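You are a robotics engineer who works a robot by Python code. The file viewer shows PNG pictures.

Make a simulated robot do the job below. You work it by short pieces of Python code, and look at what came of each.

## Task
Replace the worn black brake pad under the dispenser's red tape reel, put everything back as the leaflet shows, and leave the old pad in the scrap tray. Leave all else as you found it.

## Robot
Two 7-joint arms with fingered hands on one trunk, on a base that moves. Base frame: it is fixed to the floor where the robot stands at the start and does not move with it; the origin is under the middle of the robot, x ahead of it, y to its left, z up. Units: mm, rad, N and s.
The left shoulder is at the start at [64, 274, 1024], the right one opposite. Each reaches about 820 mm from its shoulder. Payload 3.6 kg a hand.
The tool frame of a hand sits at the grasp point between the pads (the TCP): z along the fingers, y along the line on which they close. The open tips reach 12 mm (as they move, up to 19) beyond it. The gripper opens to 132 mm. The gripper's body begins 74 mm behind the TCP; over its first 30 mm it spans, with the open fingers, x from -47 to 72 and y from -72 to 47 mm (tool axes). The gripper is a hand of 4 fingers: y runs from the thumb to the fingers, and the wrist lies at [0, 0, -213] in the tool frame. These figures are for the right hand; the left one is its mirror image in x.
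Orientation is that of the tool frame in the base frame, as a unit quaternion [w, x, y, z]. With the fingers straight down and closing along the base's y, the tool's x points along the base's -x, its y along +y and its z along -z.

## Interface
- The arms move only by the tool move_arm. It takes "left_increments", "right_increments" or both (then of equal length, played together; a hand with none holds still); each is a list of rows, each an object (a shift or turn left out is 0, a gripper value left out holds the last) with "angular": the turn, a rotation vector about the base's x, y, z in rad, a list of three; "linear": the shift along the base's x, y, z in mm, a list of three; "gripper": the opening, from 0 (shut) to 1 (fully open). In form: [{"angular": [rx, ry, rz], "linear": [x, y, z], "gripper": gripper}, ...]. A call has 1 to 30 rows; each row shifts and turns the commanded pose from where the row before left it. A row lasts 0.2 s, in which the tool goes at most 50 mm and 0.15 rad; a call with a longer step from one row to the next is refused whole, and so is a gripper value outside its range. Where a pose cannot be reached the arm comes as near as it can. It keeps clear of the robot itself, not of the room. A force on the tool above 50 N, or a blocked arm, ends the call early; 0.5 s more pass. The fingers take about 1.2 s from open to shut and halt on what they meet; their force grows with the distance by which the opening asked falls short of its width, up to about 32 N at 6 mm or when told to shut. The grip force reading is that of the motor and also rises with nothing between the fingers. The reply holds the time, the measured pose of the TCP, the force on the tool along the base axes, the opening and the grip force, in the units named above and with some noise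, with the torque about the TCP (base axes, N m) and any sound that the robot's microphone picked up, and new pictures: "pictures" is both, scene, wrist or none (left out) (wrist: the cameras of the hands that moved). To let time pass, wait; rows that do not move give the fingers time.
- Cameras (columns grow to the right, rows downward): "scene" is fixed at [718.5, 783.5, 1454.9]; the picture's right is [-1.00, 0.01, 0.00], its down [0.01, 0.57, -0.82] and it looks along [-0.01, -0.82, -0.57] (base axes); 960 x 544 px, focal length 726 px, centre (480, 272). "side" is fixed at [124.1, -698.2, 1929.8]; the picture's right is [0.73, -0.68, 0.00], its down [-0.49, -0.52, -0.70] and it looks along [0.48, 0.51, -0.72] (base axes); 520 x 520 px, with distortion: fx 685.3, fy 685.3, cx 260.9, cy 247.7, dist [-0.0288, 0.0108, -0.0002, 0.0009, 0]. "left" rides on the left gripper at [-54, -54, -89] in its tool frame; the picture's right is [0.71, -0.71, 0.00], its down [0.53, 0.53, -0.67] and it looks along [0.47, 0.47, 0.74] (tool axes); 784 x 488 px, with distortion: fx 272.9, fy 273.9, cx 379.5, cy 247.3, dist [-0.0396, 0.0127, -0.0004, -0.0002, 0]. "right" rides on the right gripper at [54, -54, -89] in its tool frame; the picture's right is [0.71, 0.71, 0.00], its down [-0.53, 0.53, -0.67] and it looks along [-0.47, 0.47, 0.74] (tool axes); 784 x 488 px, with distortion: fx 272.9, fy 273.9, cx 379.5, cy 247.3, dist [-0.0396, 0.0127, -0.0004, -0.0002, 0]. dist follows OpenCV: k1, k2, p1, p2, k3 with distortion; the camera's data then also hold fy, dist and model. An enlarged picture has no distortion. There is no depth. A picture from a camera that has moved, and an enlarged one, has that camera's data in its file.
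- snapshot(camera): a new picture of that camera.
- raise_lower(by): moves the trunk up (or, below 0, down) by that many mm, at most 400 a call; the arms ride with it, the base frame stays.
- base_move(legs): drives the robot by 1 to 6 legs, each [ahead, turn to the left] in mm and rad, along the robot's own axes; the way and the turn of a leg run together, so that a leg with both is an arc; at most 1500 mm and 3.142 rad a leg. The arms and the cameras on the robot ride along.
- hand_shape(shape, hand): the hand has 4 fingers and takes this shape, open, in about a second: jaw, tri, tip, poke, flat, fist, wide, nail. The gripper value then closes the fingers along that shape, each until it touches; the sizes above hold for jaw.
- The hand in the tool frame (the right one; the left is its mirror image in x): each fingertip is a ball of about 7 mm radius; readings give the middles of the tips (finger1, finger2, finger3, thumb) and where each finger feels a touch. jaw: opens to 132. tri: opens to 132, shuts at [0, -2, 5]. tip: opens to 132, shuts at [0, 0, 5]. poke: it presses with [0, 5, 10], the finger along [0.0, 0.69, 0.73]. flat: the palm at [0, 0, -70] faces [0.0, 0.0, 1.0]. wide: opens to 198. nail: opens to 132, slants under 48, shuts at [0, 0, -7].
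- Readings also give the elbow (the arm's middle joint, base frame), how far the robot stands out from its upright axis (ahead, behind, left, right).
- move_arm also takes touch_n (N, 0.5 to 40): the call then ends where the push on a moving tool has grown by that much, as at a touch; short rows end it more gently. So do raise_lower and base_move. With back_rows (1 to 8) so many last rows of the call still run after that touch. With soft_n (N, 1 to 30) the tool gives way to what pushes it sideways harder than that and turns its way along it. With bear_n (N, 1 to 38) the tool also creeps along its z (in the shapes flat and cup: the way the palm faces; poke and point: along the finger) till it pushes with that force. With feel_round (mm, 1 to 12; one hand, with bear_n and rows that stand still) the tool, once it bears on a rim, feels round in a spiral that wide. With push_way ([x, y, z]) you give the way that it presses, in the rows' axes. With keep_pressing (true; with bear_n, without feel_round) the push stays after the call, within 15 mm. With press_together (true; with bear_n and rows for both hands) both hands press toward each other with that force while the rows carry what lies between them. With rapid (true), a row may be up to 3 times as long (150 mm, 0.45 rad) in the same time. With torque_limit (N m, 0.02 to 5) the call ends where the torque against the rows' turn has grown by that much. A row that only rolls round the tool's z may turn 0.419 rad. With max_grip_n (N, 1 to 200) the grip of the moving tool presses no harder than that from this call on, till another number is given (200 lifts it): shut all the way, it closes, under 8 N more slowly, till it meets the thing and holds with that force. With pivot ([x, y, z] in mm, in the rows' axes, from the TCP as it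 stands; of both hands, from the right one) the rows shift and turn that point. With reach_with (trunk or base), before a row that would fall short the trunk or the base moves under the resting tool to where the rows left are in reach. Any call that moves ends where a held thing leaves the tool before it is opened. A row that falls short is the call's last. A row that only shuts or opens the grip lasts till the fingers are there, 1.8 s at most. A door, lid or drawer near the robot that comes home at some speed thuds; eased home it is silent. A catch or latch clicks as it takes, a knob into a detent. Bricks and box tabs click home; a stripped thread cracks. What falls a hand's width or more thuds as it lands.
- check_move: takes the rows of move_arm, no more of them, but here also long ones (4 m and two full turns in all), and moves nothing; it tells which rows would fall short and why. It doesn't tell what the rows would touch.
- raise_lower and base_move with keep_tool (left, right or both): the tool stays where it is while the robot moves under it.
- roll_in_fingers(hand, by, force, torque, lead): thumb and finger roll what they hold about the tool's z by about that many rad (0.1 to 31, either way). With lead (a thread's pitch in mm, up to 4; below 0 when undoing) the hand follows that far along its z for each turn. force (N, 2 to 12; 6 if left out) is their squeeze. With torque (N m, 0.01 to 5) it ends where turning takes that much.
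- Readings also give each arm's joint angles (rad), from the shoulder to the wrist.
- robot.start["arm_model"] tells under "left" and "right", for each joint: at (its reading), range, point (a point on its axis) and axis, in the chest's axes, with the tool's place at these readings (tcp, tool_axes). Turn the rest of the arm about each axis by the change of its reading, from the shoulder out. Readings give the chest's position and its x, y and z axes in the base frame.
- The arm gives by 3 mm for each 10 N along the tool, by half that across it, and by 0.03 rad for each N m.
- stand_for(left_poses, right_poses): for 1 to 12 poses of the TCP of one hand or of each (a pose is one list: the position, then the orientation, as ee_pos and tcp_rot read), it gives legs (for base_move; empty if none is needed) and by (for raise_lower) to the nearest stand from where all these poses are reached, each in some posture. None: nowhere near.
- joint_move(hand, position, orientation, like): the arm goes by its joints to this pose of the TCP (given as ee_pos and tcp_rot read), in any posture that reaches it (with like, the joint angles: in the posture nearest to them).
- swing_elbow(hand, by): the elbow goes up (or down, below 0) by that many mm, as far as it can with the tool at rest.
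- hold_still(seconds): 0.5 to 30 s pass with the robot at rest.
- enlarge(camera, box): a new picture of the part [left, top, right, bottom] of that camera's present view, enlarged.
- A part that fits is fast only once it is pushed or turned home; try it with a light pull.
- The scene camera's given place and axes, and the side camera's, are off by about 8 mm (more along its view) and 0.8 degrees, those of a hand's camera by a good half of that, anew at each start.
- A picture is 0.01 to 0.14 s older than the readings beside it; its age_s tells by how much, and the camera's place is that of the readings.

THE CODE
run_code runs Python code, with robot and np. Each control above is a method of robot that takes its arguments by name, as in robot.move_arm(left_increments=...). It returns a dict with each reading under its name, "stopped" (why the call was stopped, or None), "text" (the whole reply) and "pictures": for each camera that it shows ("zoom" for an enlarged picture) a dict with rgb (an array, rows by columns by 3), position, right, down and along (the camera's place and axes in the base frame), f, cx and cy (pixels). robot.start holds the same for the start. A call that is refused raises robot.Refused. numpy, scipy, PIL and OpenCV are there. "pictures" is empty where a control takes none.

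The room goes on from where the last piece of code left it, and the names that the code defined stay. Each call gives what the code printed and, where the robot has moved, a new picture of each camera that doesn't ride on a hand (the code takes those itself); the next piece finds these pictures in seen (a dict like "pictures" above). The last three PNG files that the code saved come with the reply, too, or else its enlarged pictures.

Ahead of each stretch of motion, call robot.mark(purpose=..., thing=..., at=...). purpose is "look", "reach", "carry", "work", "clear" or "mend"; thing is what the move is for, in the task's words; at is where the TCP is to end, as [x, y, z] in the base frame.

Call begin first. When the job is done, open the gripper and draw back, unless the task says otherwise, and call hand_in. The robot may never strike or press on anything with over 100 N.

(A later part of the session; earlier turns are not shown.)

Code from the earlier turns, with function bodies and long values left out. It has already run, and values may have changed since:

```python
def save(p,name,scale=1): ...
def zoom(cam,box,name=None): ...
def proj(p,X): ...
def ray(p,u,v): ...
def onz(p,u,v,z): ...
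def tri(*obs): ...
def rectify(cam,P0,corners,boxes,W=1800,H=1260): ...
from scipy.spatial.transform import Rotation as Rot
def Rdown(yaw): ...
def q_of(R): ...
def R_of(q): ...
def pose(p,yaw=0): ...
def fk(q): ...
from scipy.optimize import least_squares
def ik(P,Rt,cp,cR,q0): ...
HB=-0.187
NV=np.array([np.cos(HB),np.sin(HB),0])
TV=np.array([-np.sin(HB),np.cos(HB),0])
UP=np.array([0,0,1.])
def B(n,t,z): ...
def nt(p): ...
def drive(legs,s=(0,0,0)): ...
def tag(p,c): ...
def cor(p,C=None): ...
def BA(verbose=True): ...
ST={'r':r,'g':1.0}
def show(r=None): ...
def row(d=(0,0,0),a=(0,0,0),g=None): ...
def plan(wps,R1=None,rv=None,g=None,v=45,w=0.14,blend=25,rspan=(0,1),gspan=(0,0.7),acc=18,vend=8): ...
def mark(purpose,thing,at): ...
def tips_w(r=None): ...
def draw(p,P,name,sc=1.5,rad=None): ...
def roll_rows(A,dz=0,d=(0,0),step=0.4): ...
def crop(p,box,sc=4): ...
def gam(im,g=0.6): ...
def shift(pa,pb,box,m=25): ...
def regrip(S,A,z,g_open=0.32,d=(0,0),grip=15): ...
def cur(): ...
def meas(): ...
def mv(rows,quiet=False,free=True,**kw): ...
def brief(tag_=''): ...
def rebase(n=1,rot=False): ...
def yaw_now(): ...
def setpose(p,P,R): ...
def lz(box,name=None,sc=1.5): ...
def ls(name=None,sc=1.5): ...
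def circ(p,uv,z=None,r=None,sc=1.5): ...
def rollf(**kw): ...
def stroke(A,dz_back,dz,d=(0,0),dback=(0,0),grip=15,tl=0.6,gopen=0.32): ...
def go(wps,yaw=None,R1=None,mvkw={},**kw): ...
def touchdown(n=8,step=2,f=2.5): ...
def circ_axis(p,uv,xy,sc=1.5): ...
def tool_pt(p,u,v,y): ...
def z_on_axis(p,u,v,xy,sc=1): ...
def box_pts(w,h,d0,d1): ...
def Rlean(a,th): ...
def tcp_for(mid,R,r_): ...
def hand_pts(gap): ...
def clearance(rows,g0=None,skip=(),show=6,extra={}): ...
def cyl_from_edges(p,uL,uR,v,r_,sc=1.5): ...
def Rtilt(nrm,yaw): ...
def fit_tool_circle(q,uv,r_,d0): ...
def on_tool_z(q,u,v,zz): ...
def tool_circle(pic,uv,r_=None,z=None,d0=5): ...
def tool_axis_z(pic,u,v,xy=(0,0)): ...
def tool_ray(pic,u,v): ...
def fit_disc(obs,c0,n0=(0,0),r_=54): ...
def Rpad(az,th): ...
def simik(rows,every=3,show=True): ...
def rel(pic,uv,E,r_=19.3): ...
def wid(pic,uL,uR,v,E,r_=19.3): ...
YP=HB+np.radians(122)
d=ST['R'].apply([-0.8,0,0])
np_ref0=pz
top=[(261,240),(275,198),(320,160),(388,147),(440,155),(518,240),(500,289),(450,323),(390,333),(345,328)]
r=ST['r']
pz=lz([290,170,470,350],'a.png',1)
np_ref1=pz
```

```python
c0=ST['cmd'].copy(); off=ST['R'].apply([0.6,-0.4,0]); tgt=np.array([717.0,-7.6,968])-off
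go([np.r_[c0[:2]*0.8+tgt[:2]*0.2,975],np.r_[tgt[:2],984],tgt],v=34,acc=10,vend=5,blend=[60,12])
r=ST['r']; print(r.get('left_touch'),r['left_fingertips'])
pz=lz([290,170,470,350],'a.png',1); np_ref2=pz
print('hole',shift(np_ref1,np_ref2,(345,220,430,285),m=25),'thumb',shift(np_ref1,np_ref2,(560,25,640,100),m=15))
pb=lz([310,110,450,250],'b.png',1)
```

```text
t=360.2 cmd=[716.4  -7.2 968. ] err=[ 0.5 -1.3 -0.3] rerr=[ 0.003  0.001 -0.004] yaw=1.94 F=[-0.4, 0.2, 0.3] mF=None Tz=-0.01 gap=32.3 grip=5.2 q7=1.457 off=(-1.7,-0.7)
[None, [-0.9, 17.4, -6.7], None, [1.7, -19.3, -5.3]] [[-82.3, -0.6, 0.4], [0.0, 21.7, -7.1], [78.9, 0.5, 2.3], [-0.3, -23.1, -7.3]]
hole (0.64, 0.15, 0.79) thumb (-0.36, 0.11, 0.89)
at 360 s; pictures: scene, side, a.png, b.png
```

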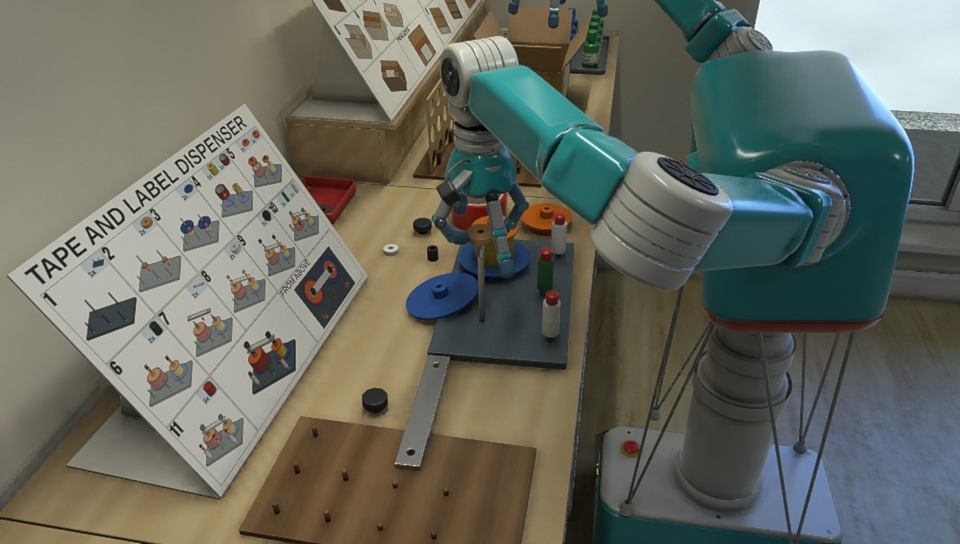

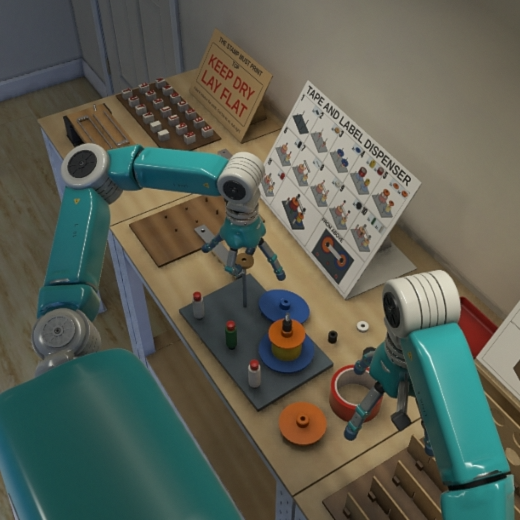

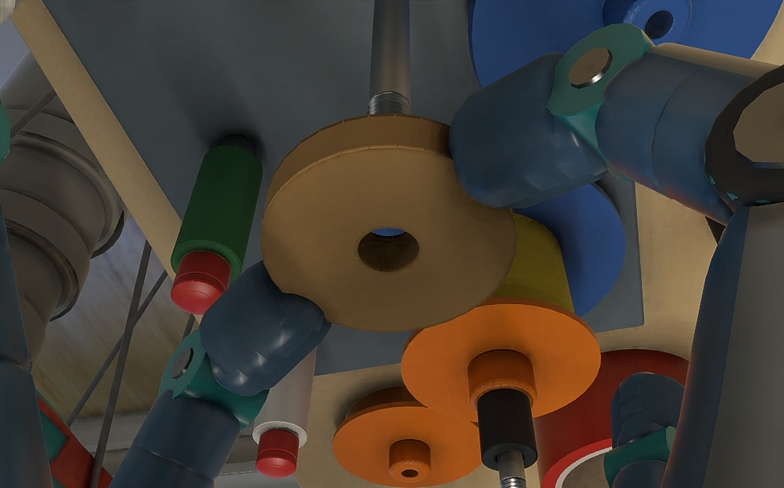

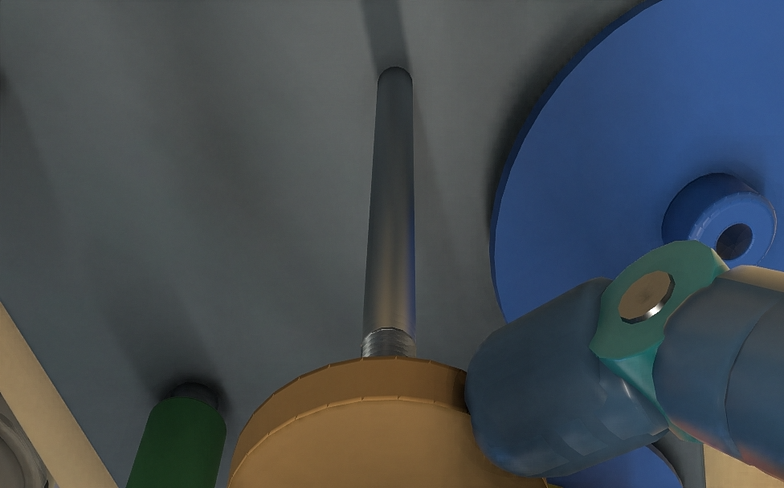

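```python
q=cor(pb)
for z_ in (835.5,836.5): print('base',circ(pb,[(378,80),(384,70),(395,66),(406,70),(413,81)],z=z_,sc=1),onz(q,395,66,z_).round(1))
print('edges',cyl_from_edges(pb,364.5,415,320,4,sc=1),cyl_from_edges(pb,375,414,130,4,sc=1))
top=[(260,238),(274,197),(319,158),(387,145),(440,153),(516,240),(498,288),(450,321),(388,331),(345,326)]
print('pad',circ(pz,top,r=19.3,sc=1))
z1=zoom('scene',[455,215,515,275],'z1.png'); z2=zoom('side',[220,240,270,290],'z2.png')
```

```text
base (array([717.27,  -7.85, 835.5 ,   4.1 ]), 0.05) [718.8  -4.  835.5]
base (array([717.42,  -7.53, 836.5 ,   4.08]), 0.05) [719.   -3.7 836.5]
edges [715.42 -10.96   0.  ] [717.72  -6.75   0.  ]
pad (array([716.99,  -7.72, 979.02,  19.3 ]), 0.36)
at 360 s; pictures: z1.png, z2.png
```

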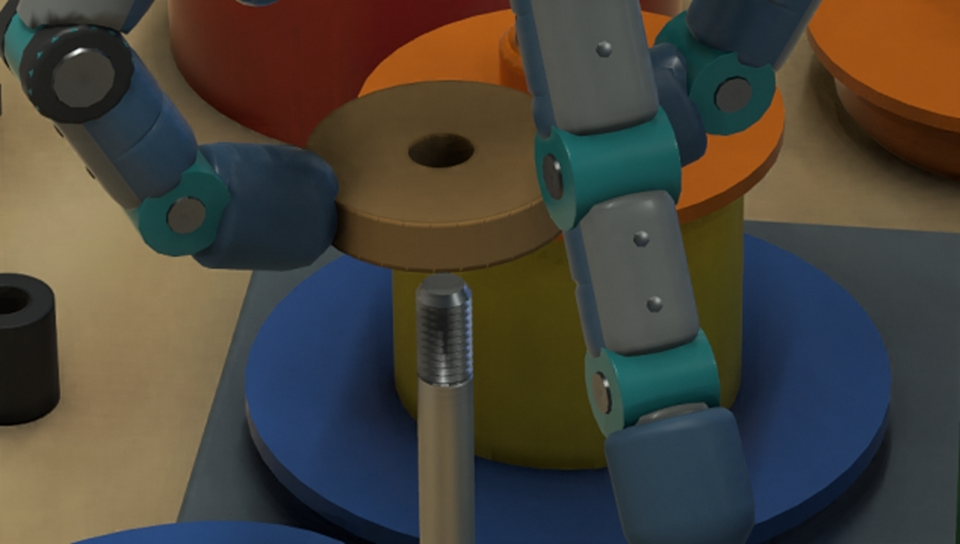

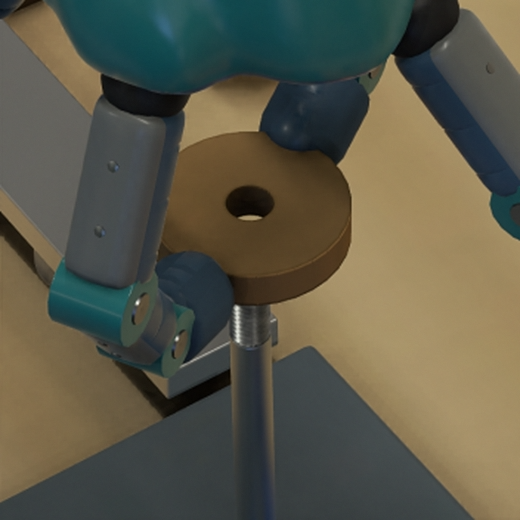

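```python
r=mv([row([0.3,0,-5]),row([0,0,-5]),row([0,0,-5]),row([0,0,-5])],touch_n=3)
if not r['stopped']:
    go([np.r_[ST['cmd'][:2],891]],v=16,acc=8,vend=4)
    print(ST['r'].get('left_touch'))
    pz=lz([290,170,470,350],'a.png',1)
```

```text
t=361.5 cmd=[716.7  -7.2 948. ] err=[ 0.1 -1.8 -1.8] rerr=[ 0.003  0.001 -0.004] yaw=1.94 F=[-1.0, 0.2, 0.7] mF=None Tz=0.03 gap=31.9 grip=5.1 q7=1.459 off=(-1.7,-0.7)
 t=363.0 cmd=[716.7  -7.2 891. ] err=[-0.5 -0.6 -1.1] rerr=[ 0.001  0.002 -0.003] yaw=1.94 F=[-0.4, 0.3, -0.1] mF=None Tz=0.01 gap=30.9 grip=5.3 q7=1.484 off=(-1.7,-0.9)
[None, [-1.6, 16.7, -6.3], None, [1.8, -18.8, -5.1]]
at 363 s; pictures: scene, side, a.png
```

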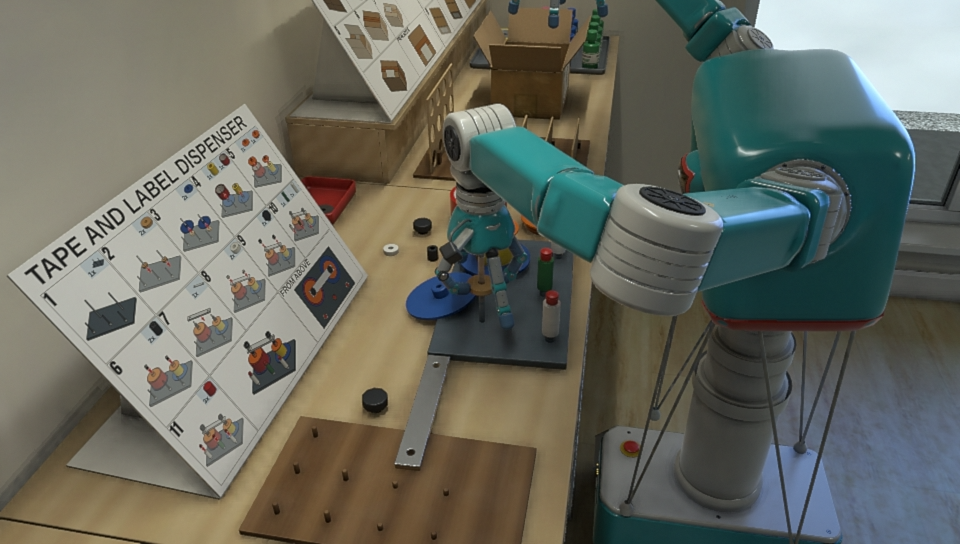

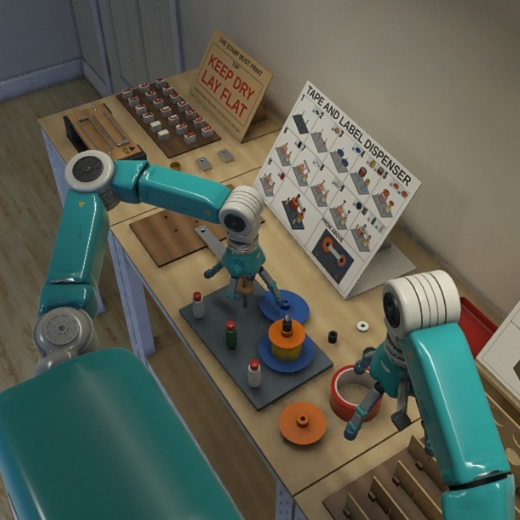

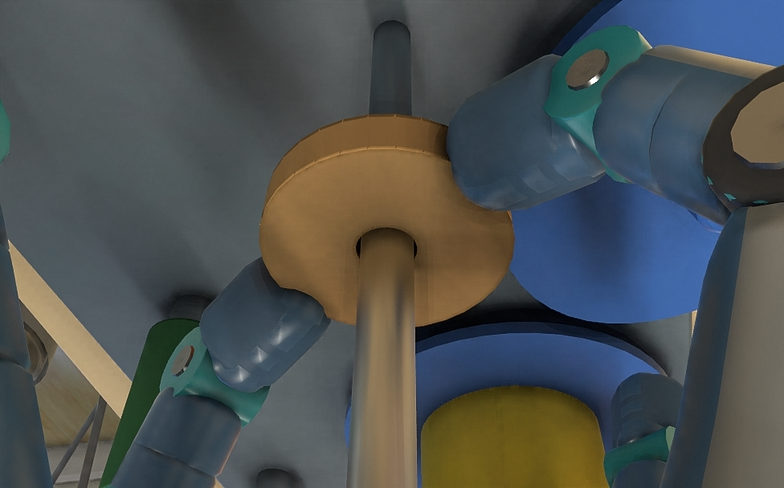

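```python
mark('clear','new brake pad',np.r_[ST['cmd'][:2],955])
mv([row(g=47/132)],max_grip_n=10)
go([np.r_[ST['cmd'][:2],958]],v=30,acc=14,vend=12)
p=ls('l.png'); z1=zoom('scene',[395,255,515,335],'z1.png'); z2=zoom('side',[228,268,318,345],'z2.png')
```

```text
t=364.3 cmd=[716.7  -7.2 891. ] err=[ 1.2 -1.1 -1.8] rerr=[ 0.002 -0.001 -0.003] yaw=1.94 F=[0.2, -0.1, -0.1] mF=[-0.29, -0.15, -0.11] Tz=-0.02 gap=47.6 grip=0.1 q7=1.484 off=(2.4,0.2)
 t=365.5 cmd=[716.7  -7.2 958. ] err=[ 0.7 -1.  -1.7] rerr=[ 0.002 -0.001 -0.003] yaw=1.94 F=[0.1, 0.8, -0.4] mF=None Tz=0.02 gap=47.6 grip=0.0 q7=1.459 off=(-1.0,0.2)
at 366 s; pictures: scene, side, l.png, z1.png, z2.png
```

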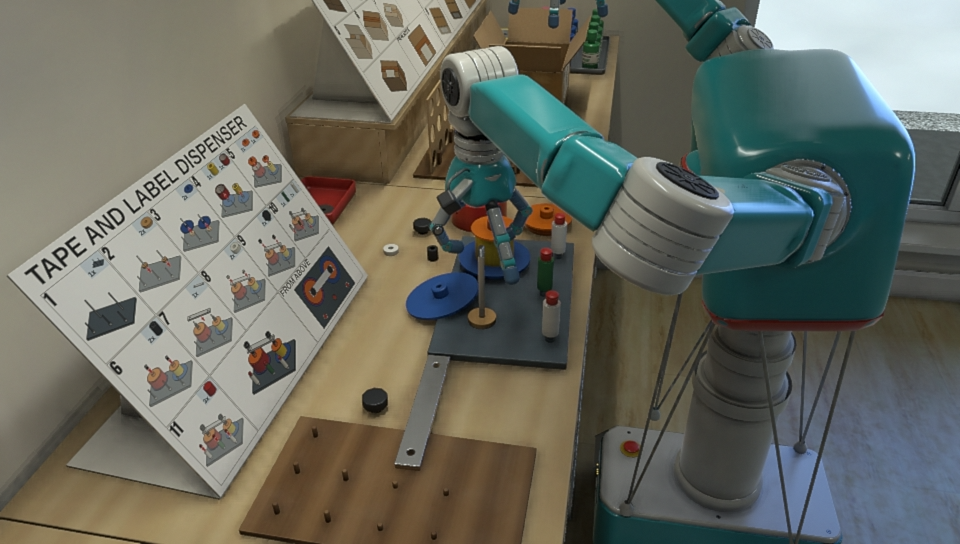

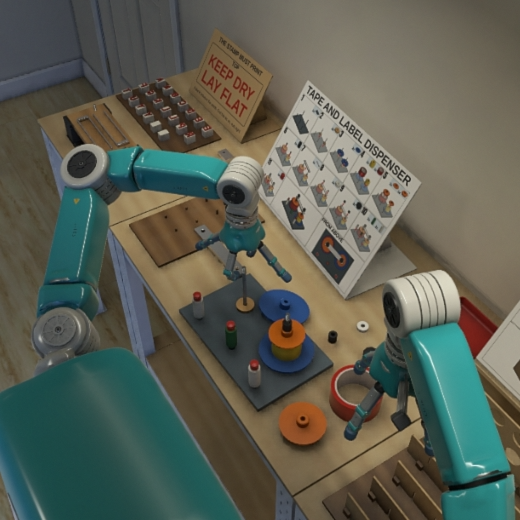

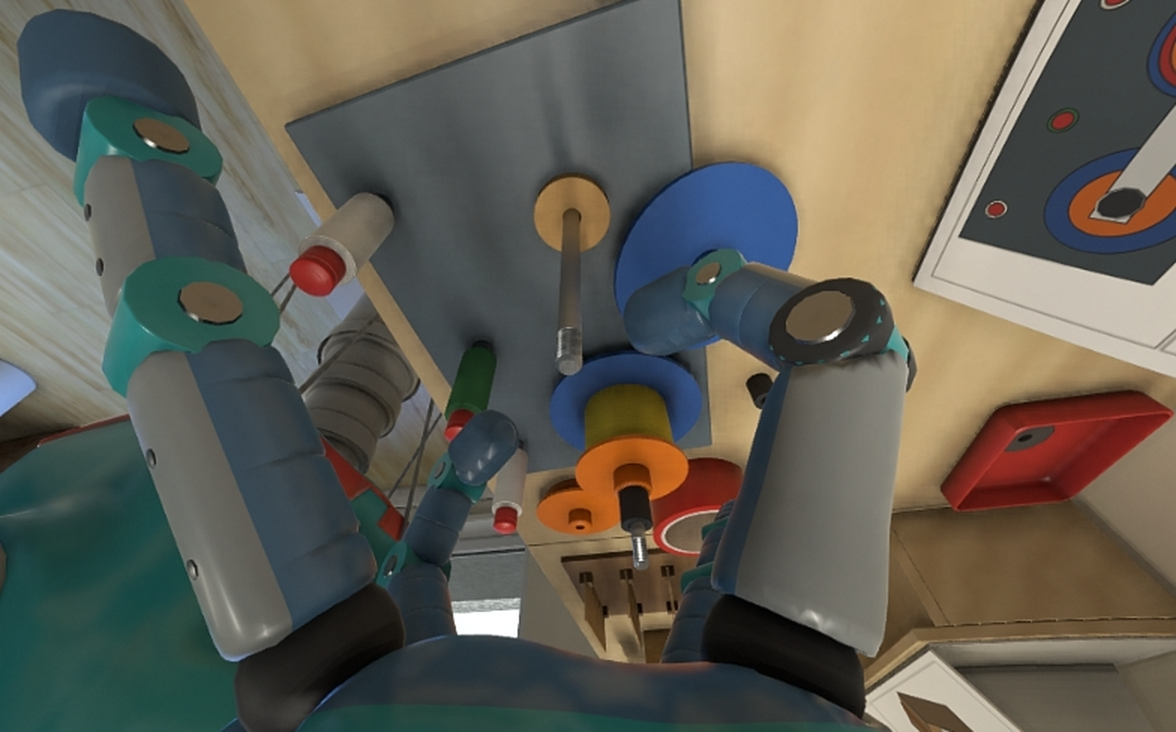

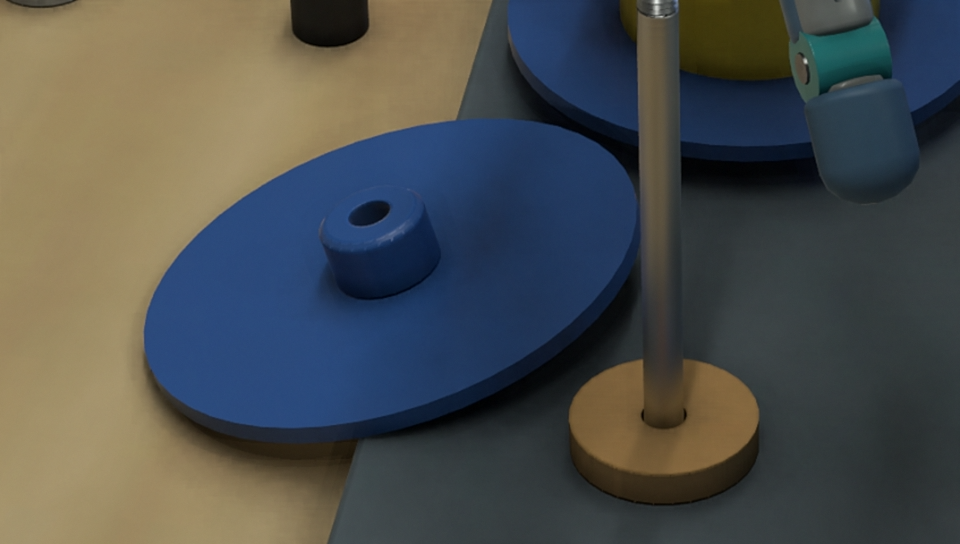

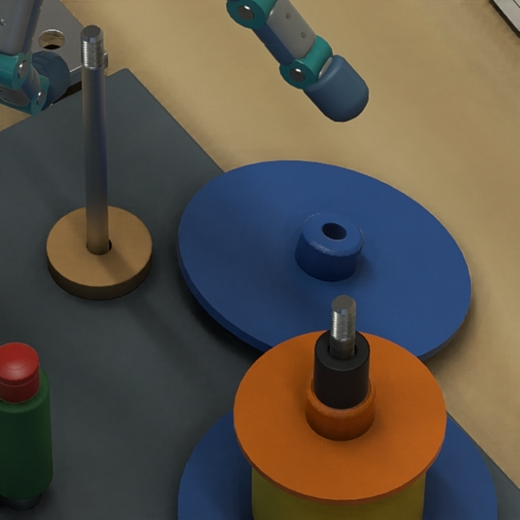

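```python
z1c=cor(tag(z1,'scene')); z2c=cor(tag(z2,'side'))
obs=[(z1c,[(145,325),(165,270),(230,207),(330,152),(420,125),(500,118),(570,131),(620,165),(637,230),(600,288),(520,356),(430,401),(340,424),(260,427),(190,406),(155,370)]),
     (z2c,[(178,235),(195,193),(240,166),(300,161),(370,178),(430,218),(465,262),(470,295),(455,328),(200,295),(250,335)])]
dfit,e=fit_disc(obs,[781,-70,838],(0.2,0)); print(dfit,e,nt(dfit[:3]))
H,e=tri((z1c,369,213),(z2c,335,231)); print(H,nt(H),e)
ND=np.array([dfit[3],dfit[4],1.]); ND/=np.linalg.norm(ND); print(ND@NV,ND@TV,np.degrees(np.arccos(ND[2])),(H-dfit[:3])@ND, H-dfit[:3]-((H-dfit[:3])@ND)*ND)
S_,e=tri((z1c,664,416),(z2c,99,247)); print('pad hole',S_,e)
```

```text
[ 7.76261e+02 -6.66120e+01  8.39870e+02  2.70000e-01 -4.10000e-02] 1.68 [775.1  78.9 839.9]
[780.2 -67.2 853.3] [779.1  79.  853.3] [0.0, 0.0]
0.2632742204773357 0.00956090755154418 15.27473926387149 14.004783010961127 [ 0.29128777 -0.03408814 -0.08004531]
pad hole [719.2  -8.9 843.9] [0.1, 0.1]
at 366 s; pictures: none, as the robot has not moved
```

```python
DF=dfit[:3]+[-1.9,1.2,0.5]
YD=HB+np.radians(100)
def Rtilt(nrm,yaw):
    a=np.cross(UP,nrm); a=a/np.linalg.norm(a)*np.arccos(nrm[2]); return Rot.from_rotvec(a)*Rdown(yaw)
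RD=Rtilt(ND,YD); c0=ST['cmd'].copy()
mark('reach','blue disc',DF+ND*2)
go([c0+B(30,-16,16),DF+ND*85,DF+ND*24],R1=RD,g=35/132,v=26,acc=12,vend=5,blend=[12,35],rspan=(0.1,0.75),gspan=(0.35,0.5))
ST['yaw']=YD
print(ST['r']['left_fingertips'])
p=ls('l.png'); pz=lz([320,150,440,290],'a.png',1)
```

```text
t=367.8 cmd=[780.6 -66.4 863.5] err=[ 0.6 -0.8 -0.7] rerr=[-0.002 -0.003 -0.004] yaw=1.55 F=[-0.1, -0.6, -0.7] mF=None Tz=-0.01 gap=34.7 grip=0.0 q7=0.927 off=(-1.3,-0.4)
[[-95.8, -0.5, -7.8], [-0.1, 24.0, -7.7], [93.2, 0.6, -5.3], [-0.1, -24.8, -7.1]]
at 368 s; pictures: scene, side, l.png, a.png
```

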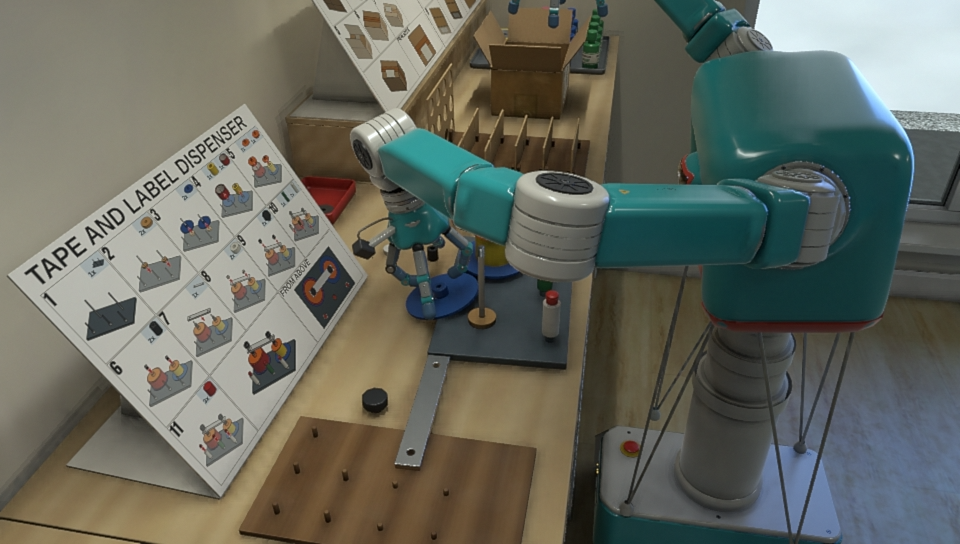

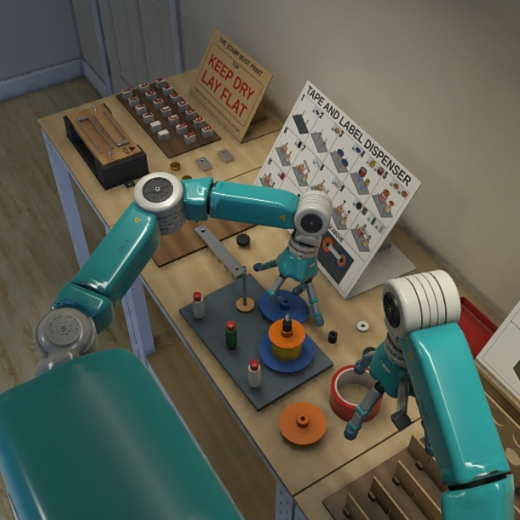

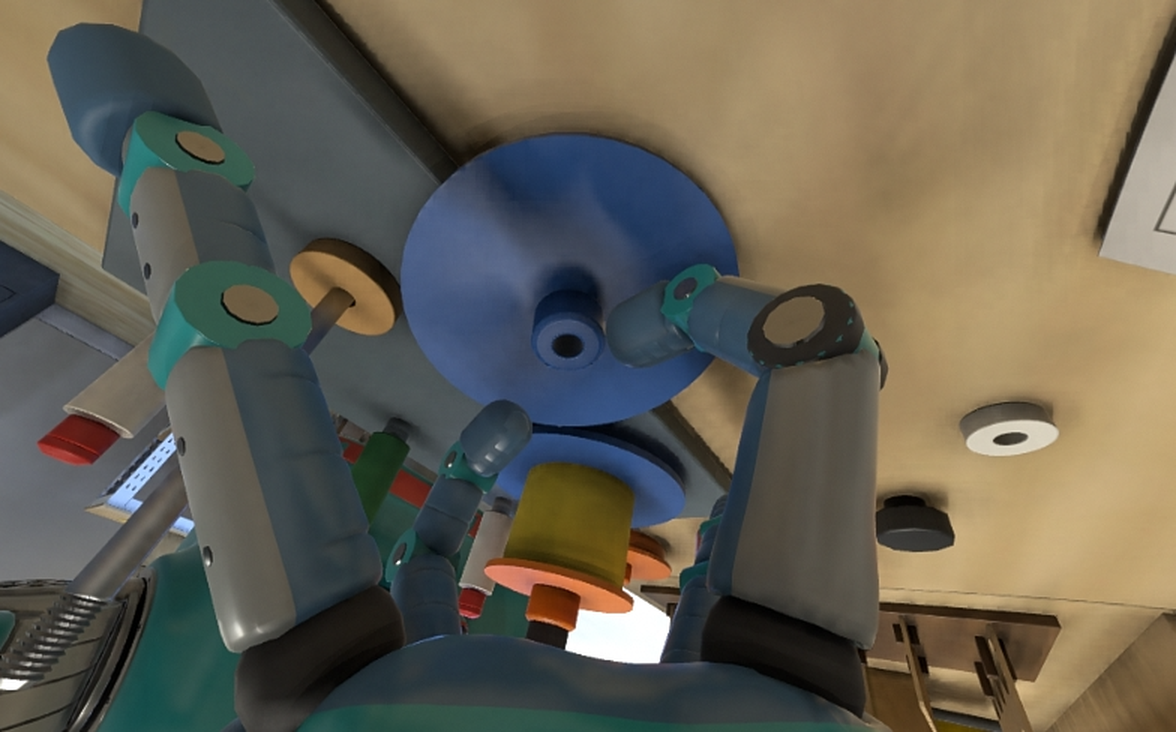

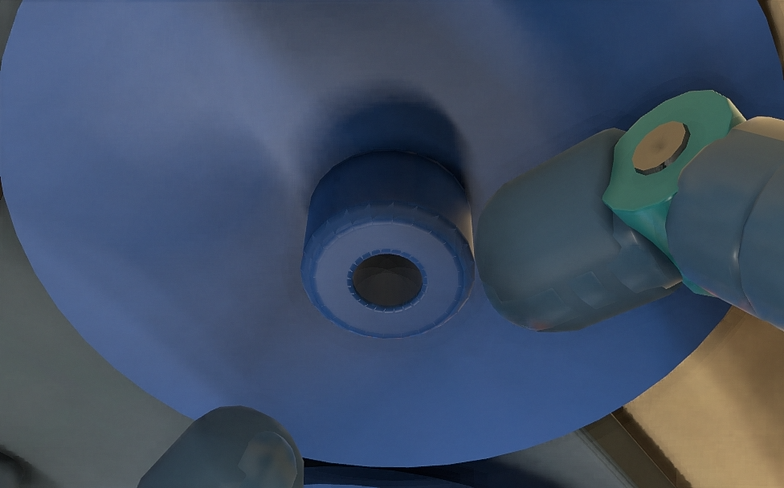

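```python
rim=np.array([(401,275),(412,222),(450,170),(510,140),(570,133),(630,143),(690,178),(725,220),(738,265),(420,350),(460,393),(540,424),(600,424),(660,404),(700,373)])/1.5
print('rim',tool_circle(p,rim,r_=54,d0=24),tool_circle(p,rim,r_=53.5,d0=24))
base=[(308,215),(325,180),(350,160),(390,150),(425,158),(455,178),(470,210)]
print('base',tool_circle(pz,base,r_=11.3,d0=24))
hole=[(353,280),(388,254),(423,280),(388,306)]
for zz in (9,10,11): print(zz,tool_circle(pz,hole,z=zz))
def fit_disc_tool(pic,uv,r_,d0):
    R_=[tool_ray(pic,a,b) for a,b in uv]
    def f(v):
        c=v[:3]; n_=np.array([v[3],v[4],1.]); return [np.linalg.norm(o+d*((c-o)@n_)/(d@n_)-c)-r_ for o,d in R_]
    s=least_squares(f,[0,0,d0,0,0]); return s.x.round(3),np.abs(s.fun).max().round(2)
print(fit_disc_tool(p,rim,53.7,24))
```

```text
rim (array([-0.4 , -1.11, 21.99, -0.  ]), np.float64(0.79)) (array([-0.89, -1.62, 20.97,  0.  ]), np.float64(0.78))
base (array([-0.29, -1.42, 20.74,  0.  ]), np.float64(0.21))
9 (array([ 0.36, -0.54,  0.  ,  4.47]), np.float64(0.12))
10 (array([0.92, 0.03, 0.  , 4.52]), np.float64(0.12))
11 (array([1.48, 0.6 , 0.  , 4.56]), np.float64(0.12))
(array([-6.2400e-01, -1.4260e+00,  2.1754e+01,  4.0000e-03,  9.0000e-03]), np.float64(0.62))
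at 368 s; pictures: none, as the robot has not moved
```

```python
go([ST['cmd']+ST['R'].apply([-0.5,-0.9,20.0])],v=10,acc=6,vend=3)
r=mv([row(g=0.0),row(),row()],max_grip_n=7)
print(r.get('left_touch'),r['left_fingertips'])
p=ls('l.png'); pz=lz([320,200,440,320],'a.png',1); d_ref0=pz; d_full0=p
```

```text
t=368.9 cmd=[776.3 -65.1 844. ] err=[ 0.  -2.2 -1.1] rerr=[-0.001 -0.004 -0.005] yaw=1.55 F=[-0.2, 0.0, -0.5] mF=None Tz=0.0 gap=34.7 grip=0.0 q7=0.939 off=(-1.6,-0.4)
 t=370.8 cmd=[776.3 -65.1 844. ] err=[ 0.  -2.5 -1. ] rerr=[ 0.001 -0.003 -0.005] yaw=1.55 F=[0.1, 0.4, 0.1] mF=[0.15, 0.18, 0.19] Tz=0.01 gap=18.1 grip=7.2 q7=0.939 off=(1.8,-1.6)
[None, [1.5, 9.9, -5.9], None, [-0.8, -11.6, -6.1]] [[-81.4, -0.2, 1.2], [0.1, 14.0, -6.9], [85.0, -0.4, -0.2], [0.2, -17.2, -7.2]]
at 371 s; pictures: scene, side, l.png, a.png
```

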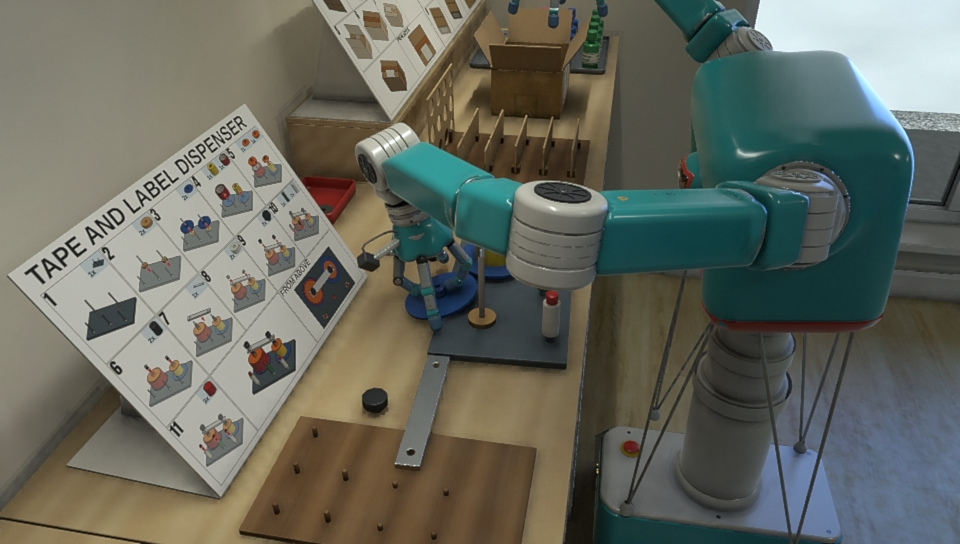

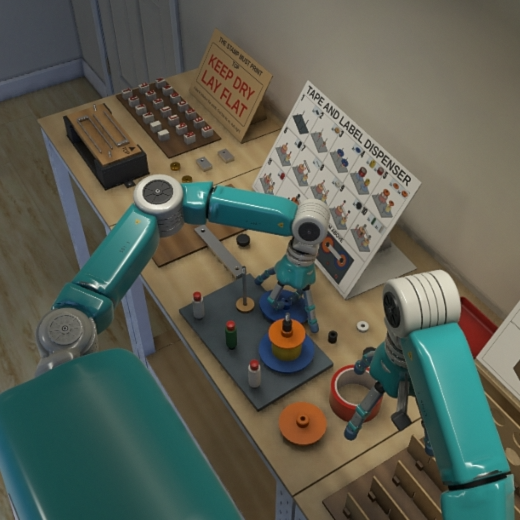

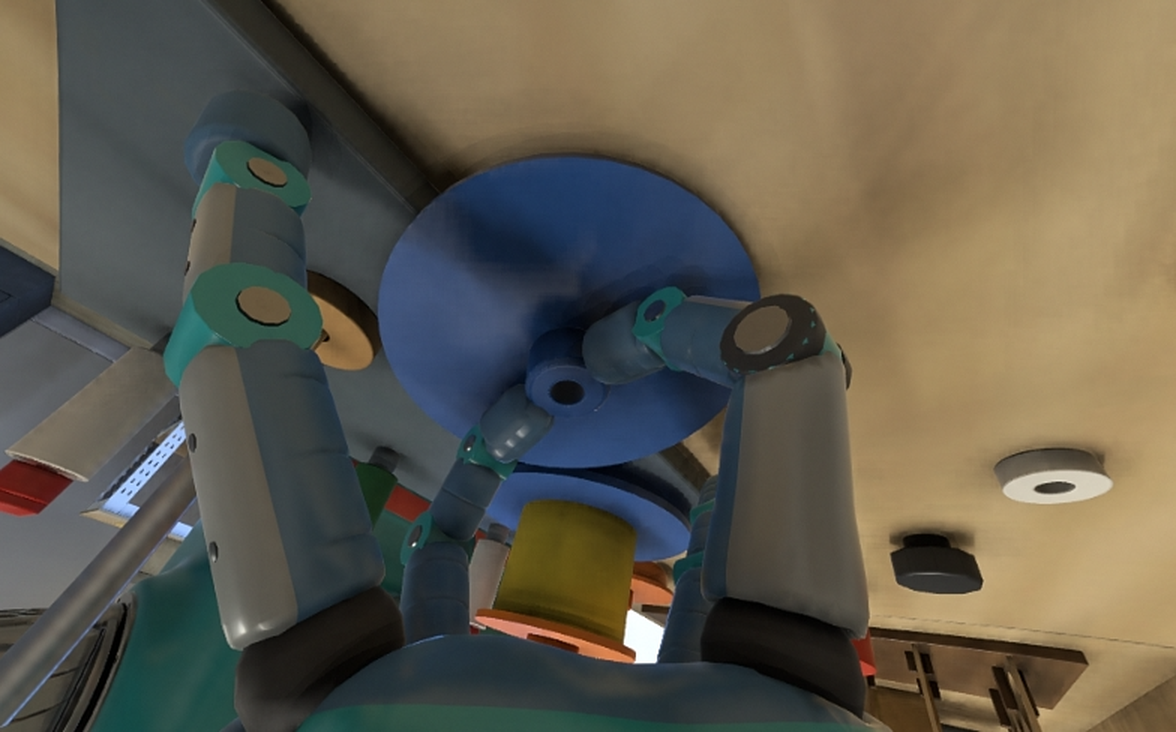

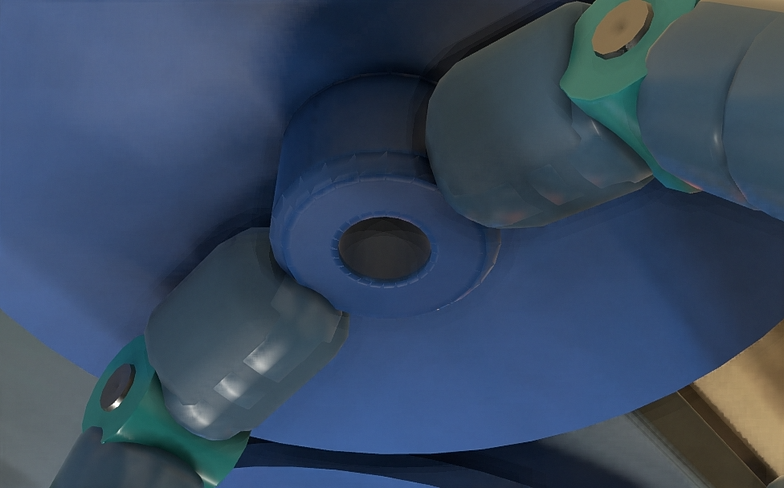

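```python
print('hole',tool_axis_z(pz,385,248,(0,-1)),tool_circle(pz,[(339,248),(385,216),(431,248),(385,279)],r_=4.45,d0=-11))
mark('carry','blue disc',[717.2,-7.8,891])
c0=ST['cmd'].copy()
rows=plan([c0+ND*14,c0+B(6,0,36)],R1=Rdown(HB+np.radians(106)),v=9,acc=5,vend=4,blend=6,rspan=(0.3,1))
mv(rows+[row(),row()]); ST['yaw']=HB+np.radians(106)
r=ST['r']; print(r.get('left_touch'),r['left_fingertips'])
p=ls('l.png'); pz=lz([320,200,440,320],'a.png',1); d_ref1=pz; d_full1=p
print('hole',shift(d_ref0,d_ref1,(325,200,445,295),m=30),'thumb',shift(d_ref0,d_ref1,(570,0,660,90),m=15))
```

```text
hole [ -0.07  -0.93 -11.38] (array([ -0.06,  -0.92, -11.42,   0.  ]), np.float64(0.08))
 t=372.9 cmd=[782.2 -66.2 880. ] err=[-0.1  0.1 -2. ] rerr=[-0.007  0.004 -0.003] yaw=1.66 F=[0.1, -0.1, -0.3] mF=[0.12, 0.33, -0.48] Tz=0.0 gap=17.9 grip=7.3 q7=1.157 off=(0.2,-1.6)
[None, [1.0, 10.7, -6.0], None, [-1.0, -11.7, -5.4]] [[-75.6, 0.3, 3.9], [0.1, 14.0, -6.9], [76.0, 0.1, 4.1], [0.2, -17.2, -7.2]]
hole (0.31, -1.06, 0.83) thumb (0.0, 0.0, 0.76)
at 373 s; pictures: scene, side, l.png, a.png
```

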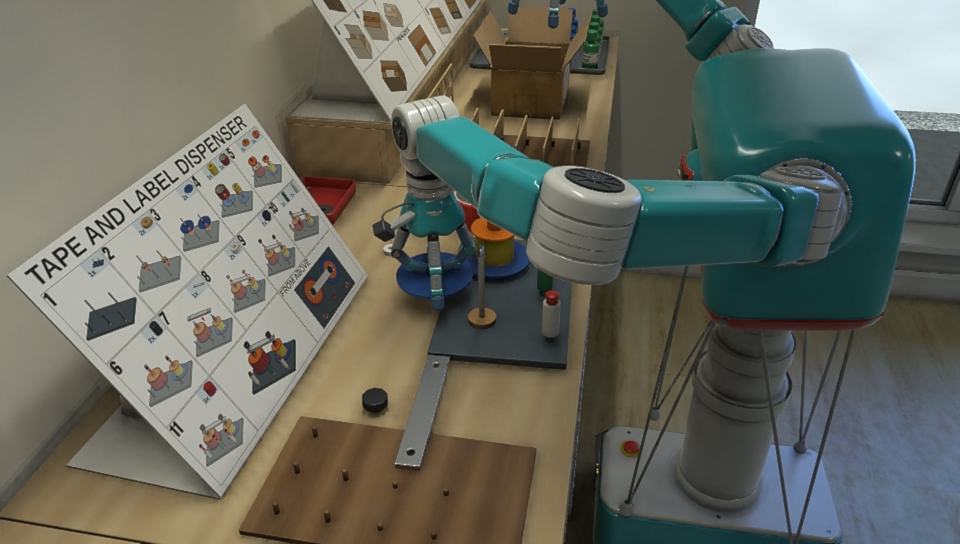

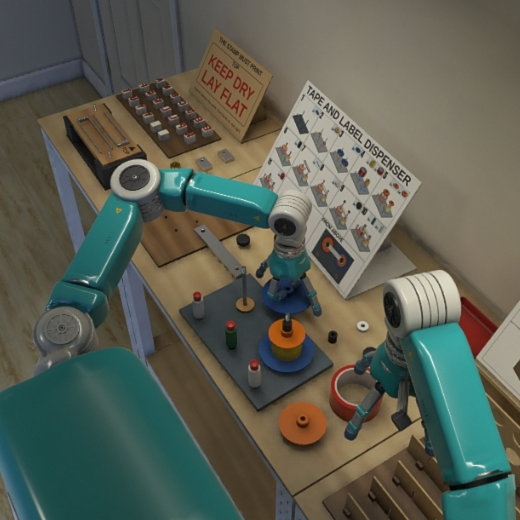

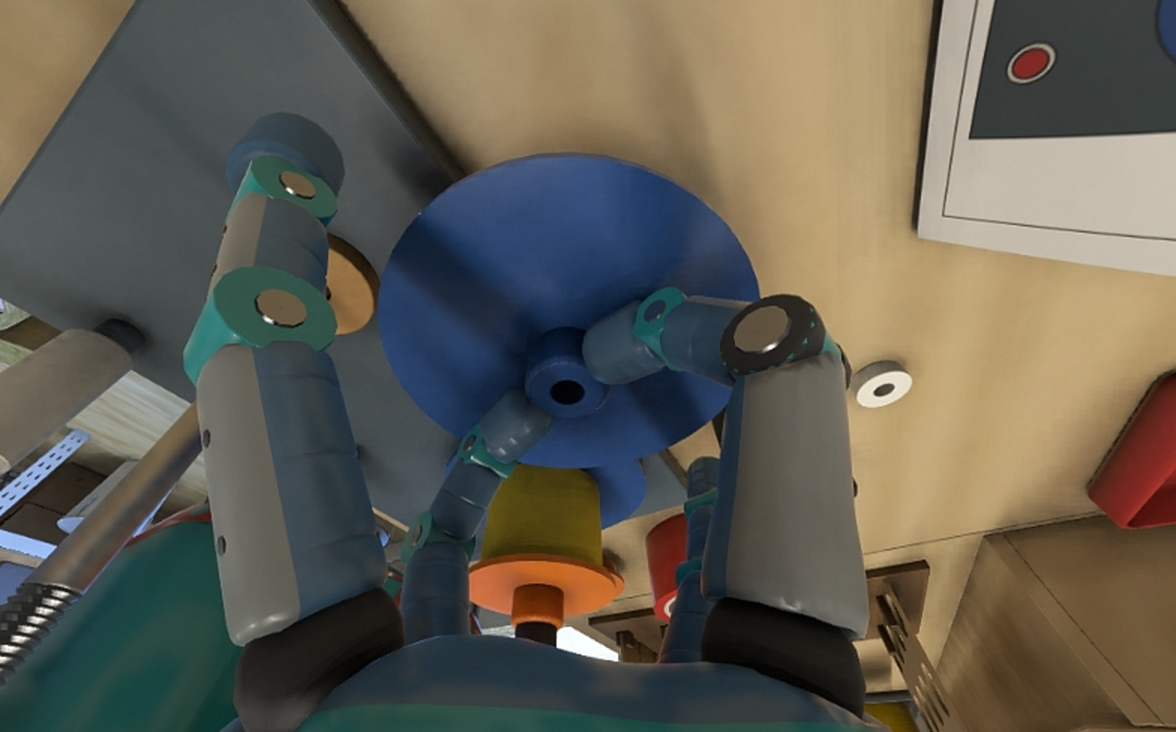

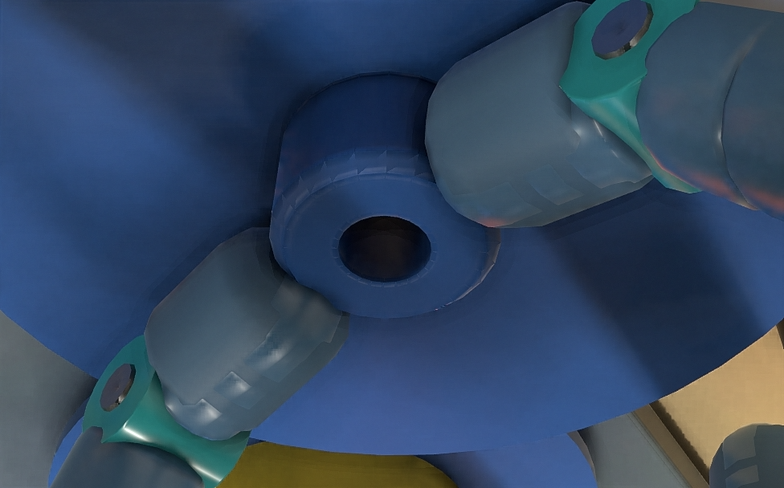

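```python
rim=np.array([(379,300),(391,247),(430,203),(500,165),(570,155),(640,166),(700,200),(745,250),(759,295),(395,370),(425,411),(540,465),(600,466),(660,450),(705,423)])/1.5
print(fit_disc_tool(p,rim,53.7,3))
c0=ST['cmd'].copy(); R_=Rdown(YP); tgt=np.array([717.4,-7.7,973])-R_.apply([-0.1,-0.9,0]); tgt[2]=973
go([np.r_[c0[:2],982],np.r_[tgt[:2],982],tgt],yaw=YP,v=26,acc=9,vend=4,blend=[18,8],rspan=(0.3,0.9))
r=ST['r']; print(r.get('left_touch'),r['left_fingertips'])
p=ls('l.png'); pz=lz([320,200,440,320],None,1); d_ref2=pz
print('hole',shift(d_ref1,d_ref2,(325,200,445,295),m=30),'thumb',shift(d_ref1,d_ref2,(570,0,660,90),m=15))
z1=zoom('scene',[435,205,535,305],'z1.png'); z2=zoom('side',[205,235,285,315],'z2.png')
```

```text
(array([-3.590e-01, -1.144e+00,  2.736e+00,  2.800e-02,  2.000e-03]), np.float64(0.54))
 t=375.2 cmd=[716.6  -8.1 973. ] err=[ 0.3 -0.1 -0.6] rerr=[-0.003  0.002 -0.006] yaw=1.94 F=[0.5, -0.4, -0.5] mF=None Tz=0.02 gap=17.5 grip=7.3 q7=1.456 off=(-0.2,-1.1)
[None, [1.3, 10.3, -5.8], None, [-1.4, -13.1, -6.3]] [[-75.6, 0.3, 3.9], [0.1, 14.0, -6.9], [75.1, -0.4, 3.7], [0.2, -16.2, -7.1]]
hole (-2.96, 2.12, 0.88) thumb (-3.79, 3.05, 0.78)
at 375 s; pictures: scene, side, l.png, z1.png, z2.png
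```

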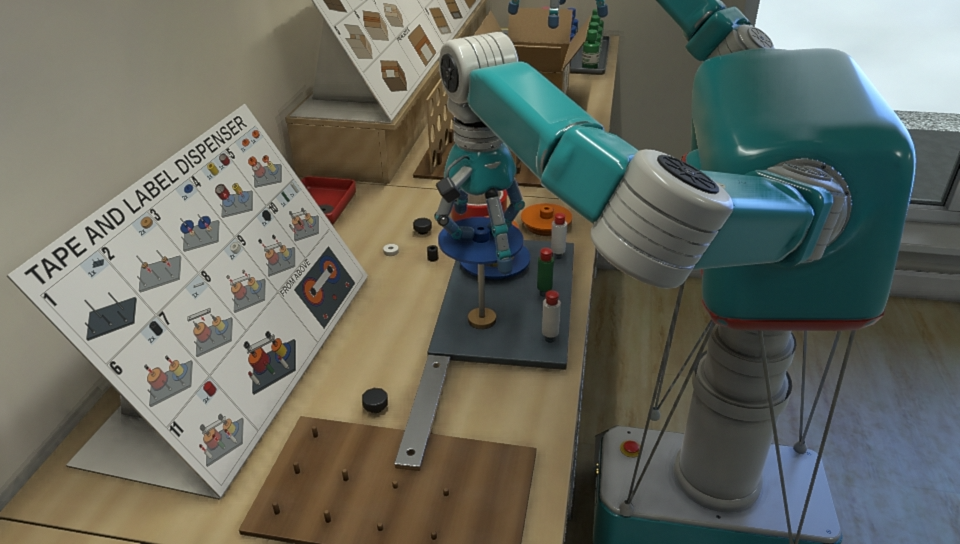

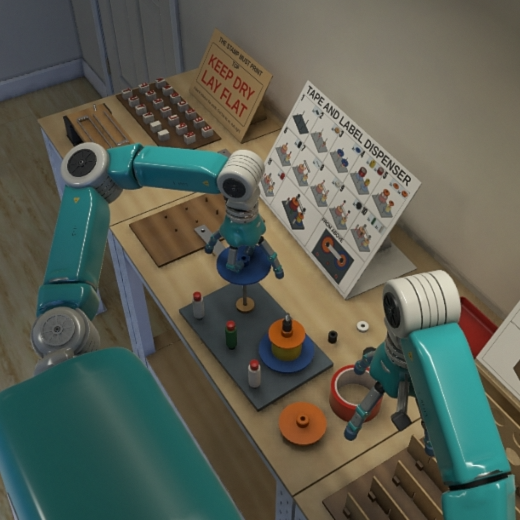

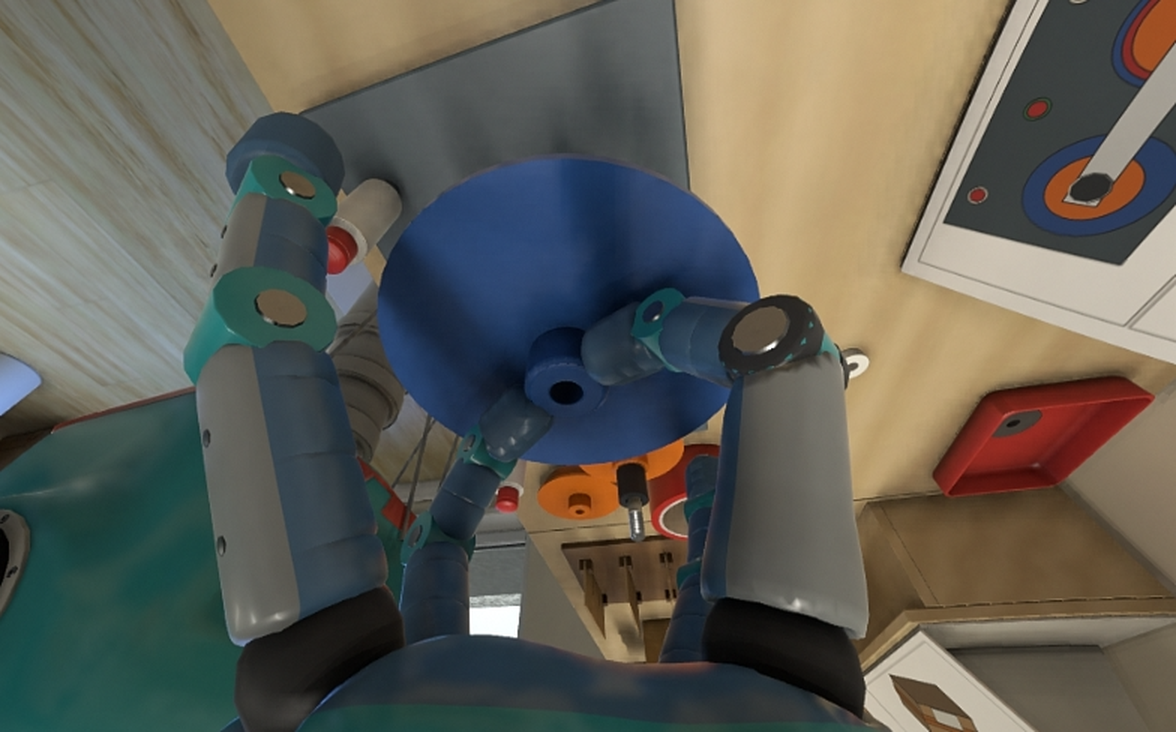

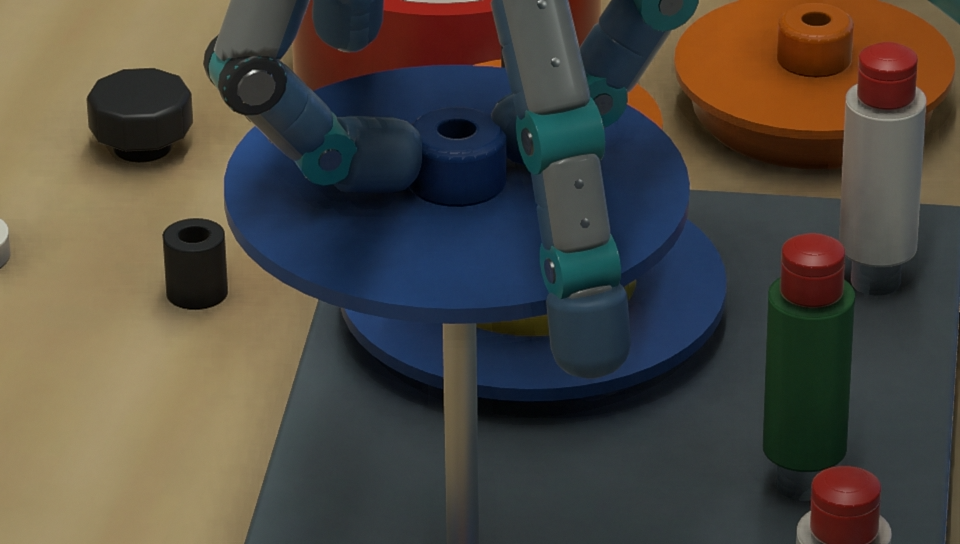

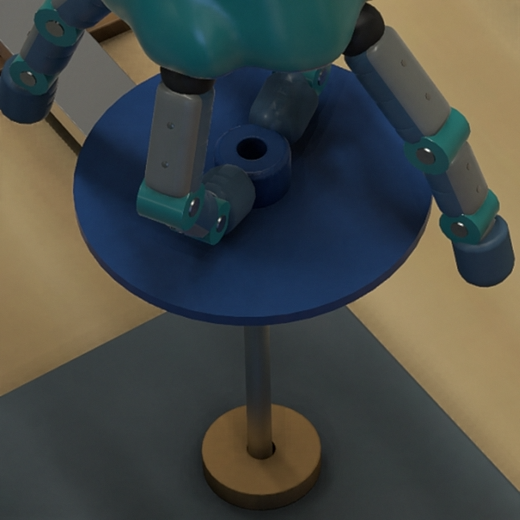

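```python
r=mv([row([0,-0.8,-4]),row([0,0,-5]),row([0,0,-5]),row([0,0,-5]),row([0,0,-5]),row([0,0,-5])],touch_n=3)
if not r['stopped']:
    go([np.r_[ST['cmd'][:2],891]],v=16,acc=8,vend=4)
    print(ST['r'].get('left_touch'))
p=ls('l.png')
```

```text
STOPPED: stopped in row 4 (left hand): the force on the tool changed by as much as was asked; the commanded pose now lies on the row's line, as far along as the tool got | off [ 1.9 -0.8 18.8] [-0.003  0.002 -0.006]
 t=376.5 cmd=[716.6  -8.9 944. ] err=[ 1.9 -0.8 18.8] rerr=[-0.003  0.002 -0.006] yaw=1.94 F=[1.0, 0.2, -0.2] mF=None Tz=-0.02 gap=17.6 grip=7.3 q7=1.459 off=(-0.2,-0.7)
at 377 s; pictures: scene, side, l.png
```

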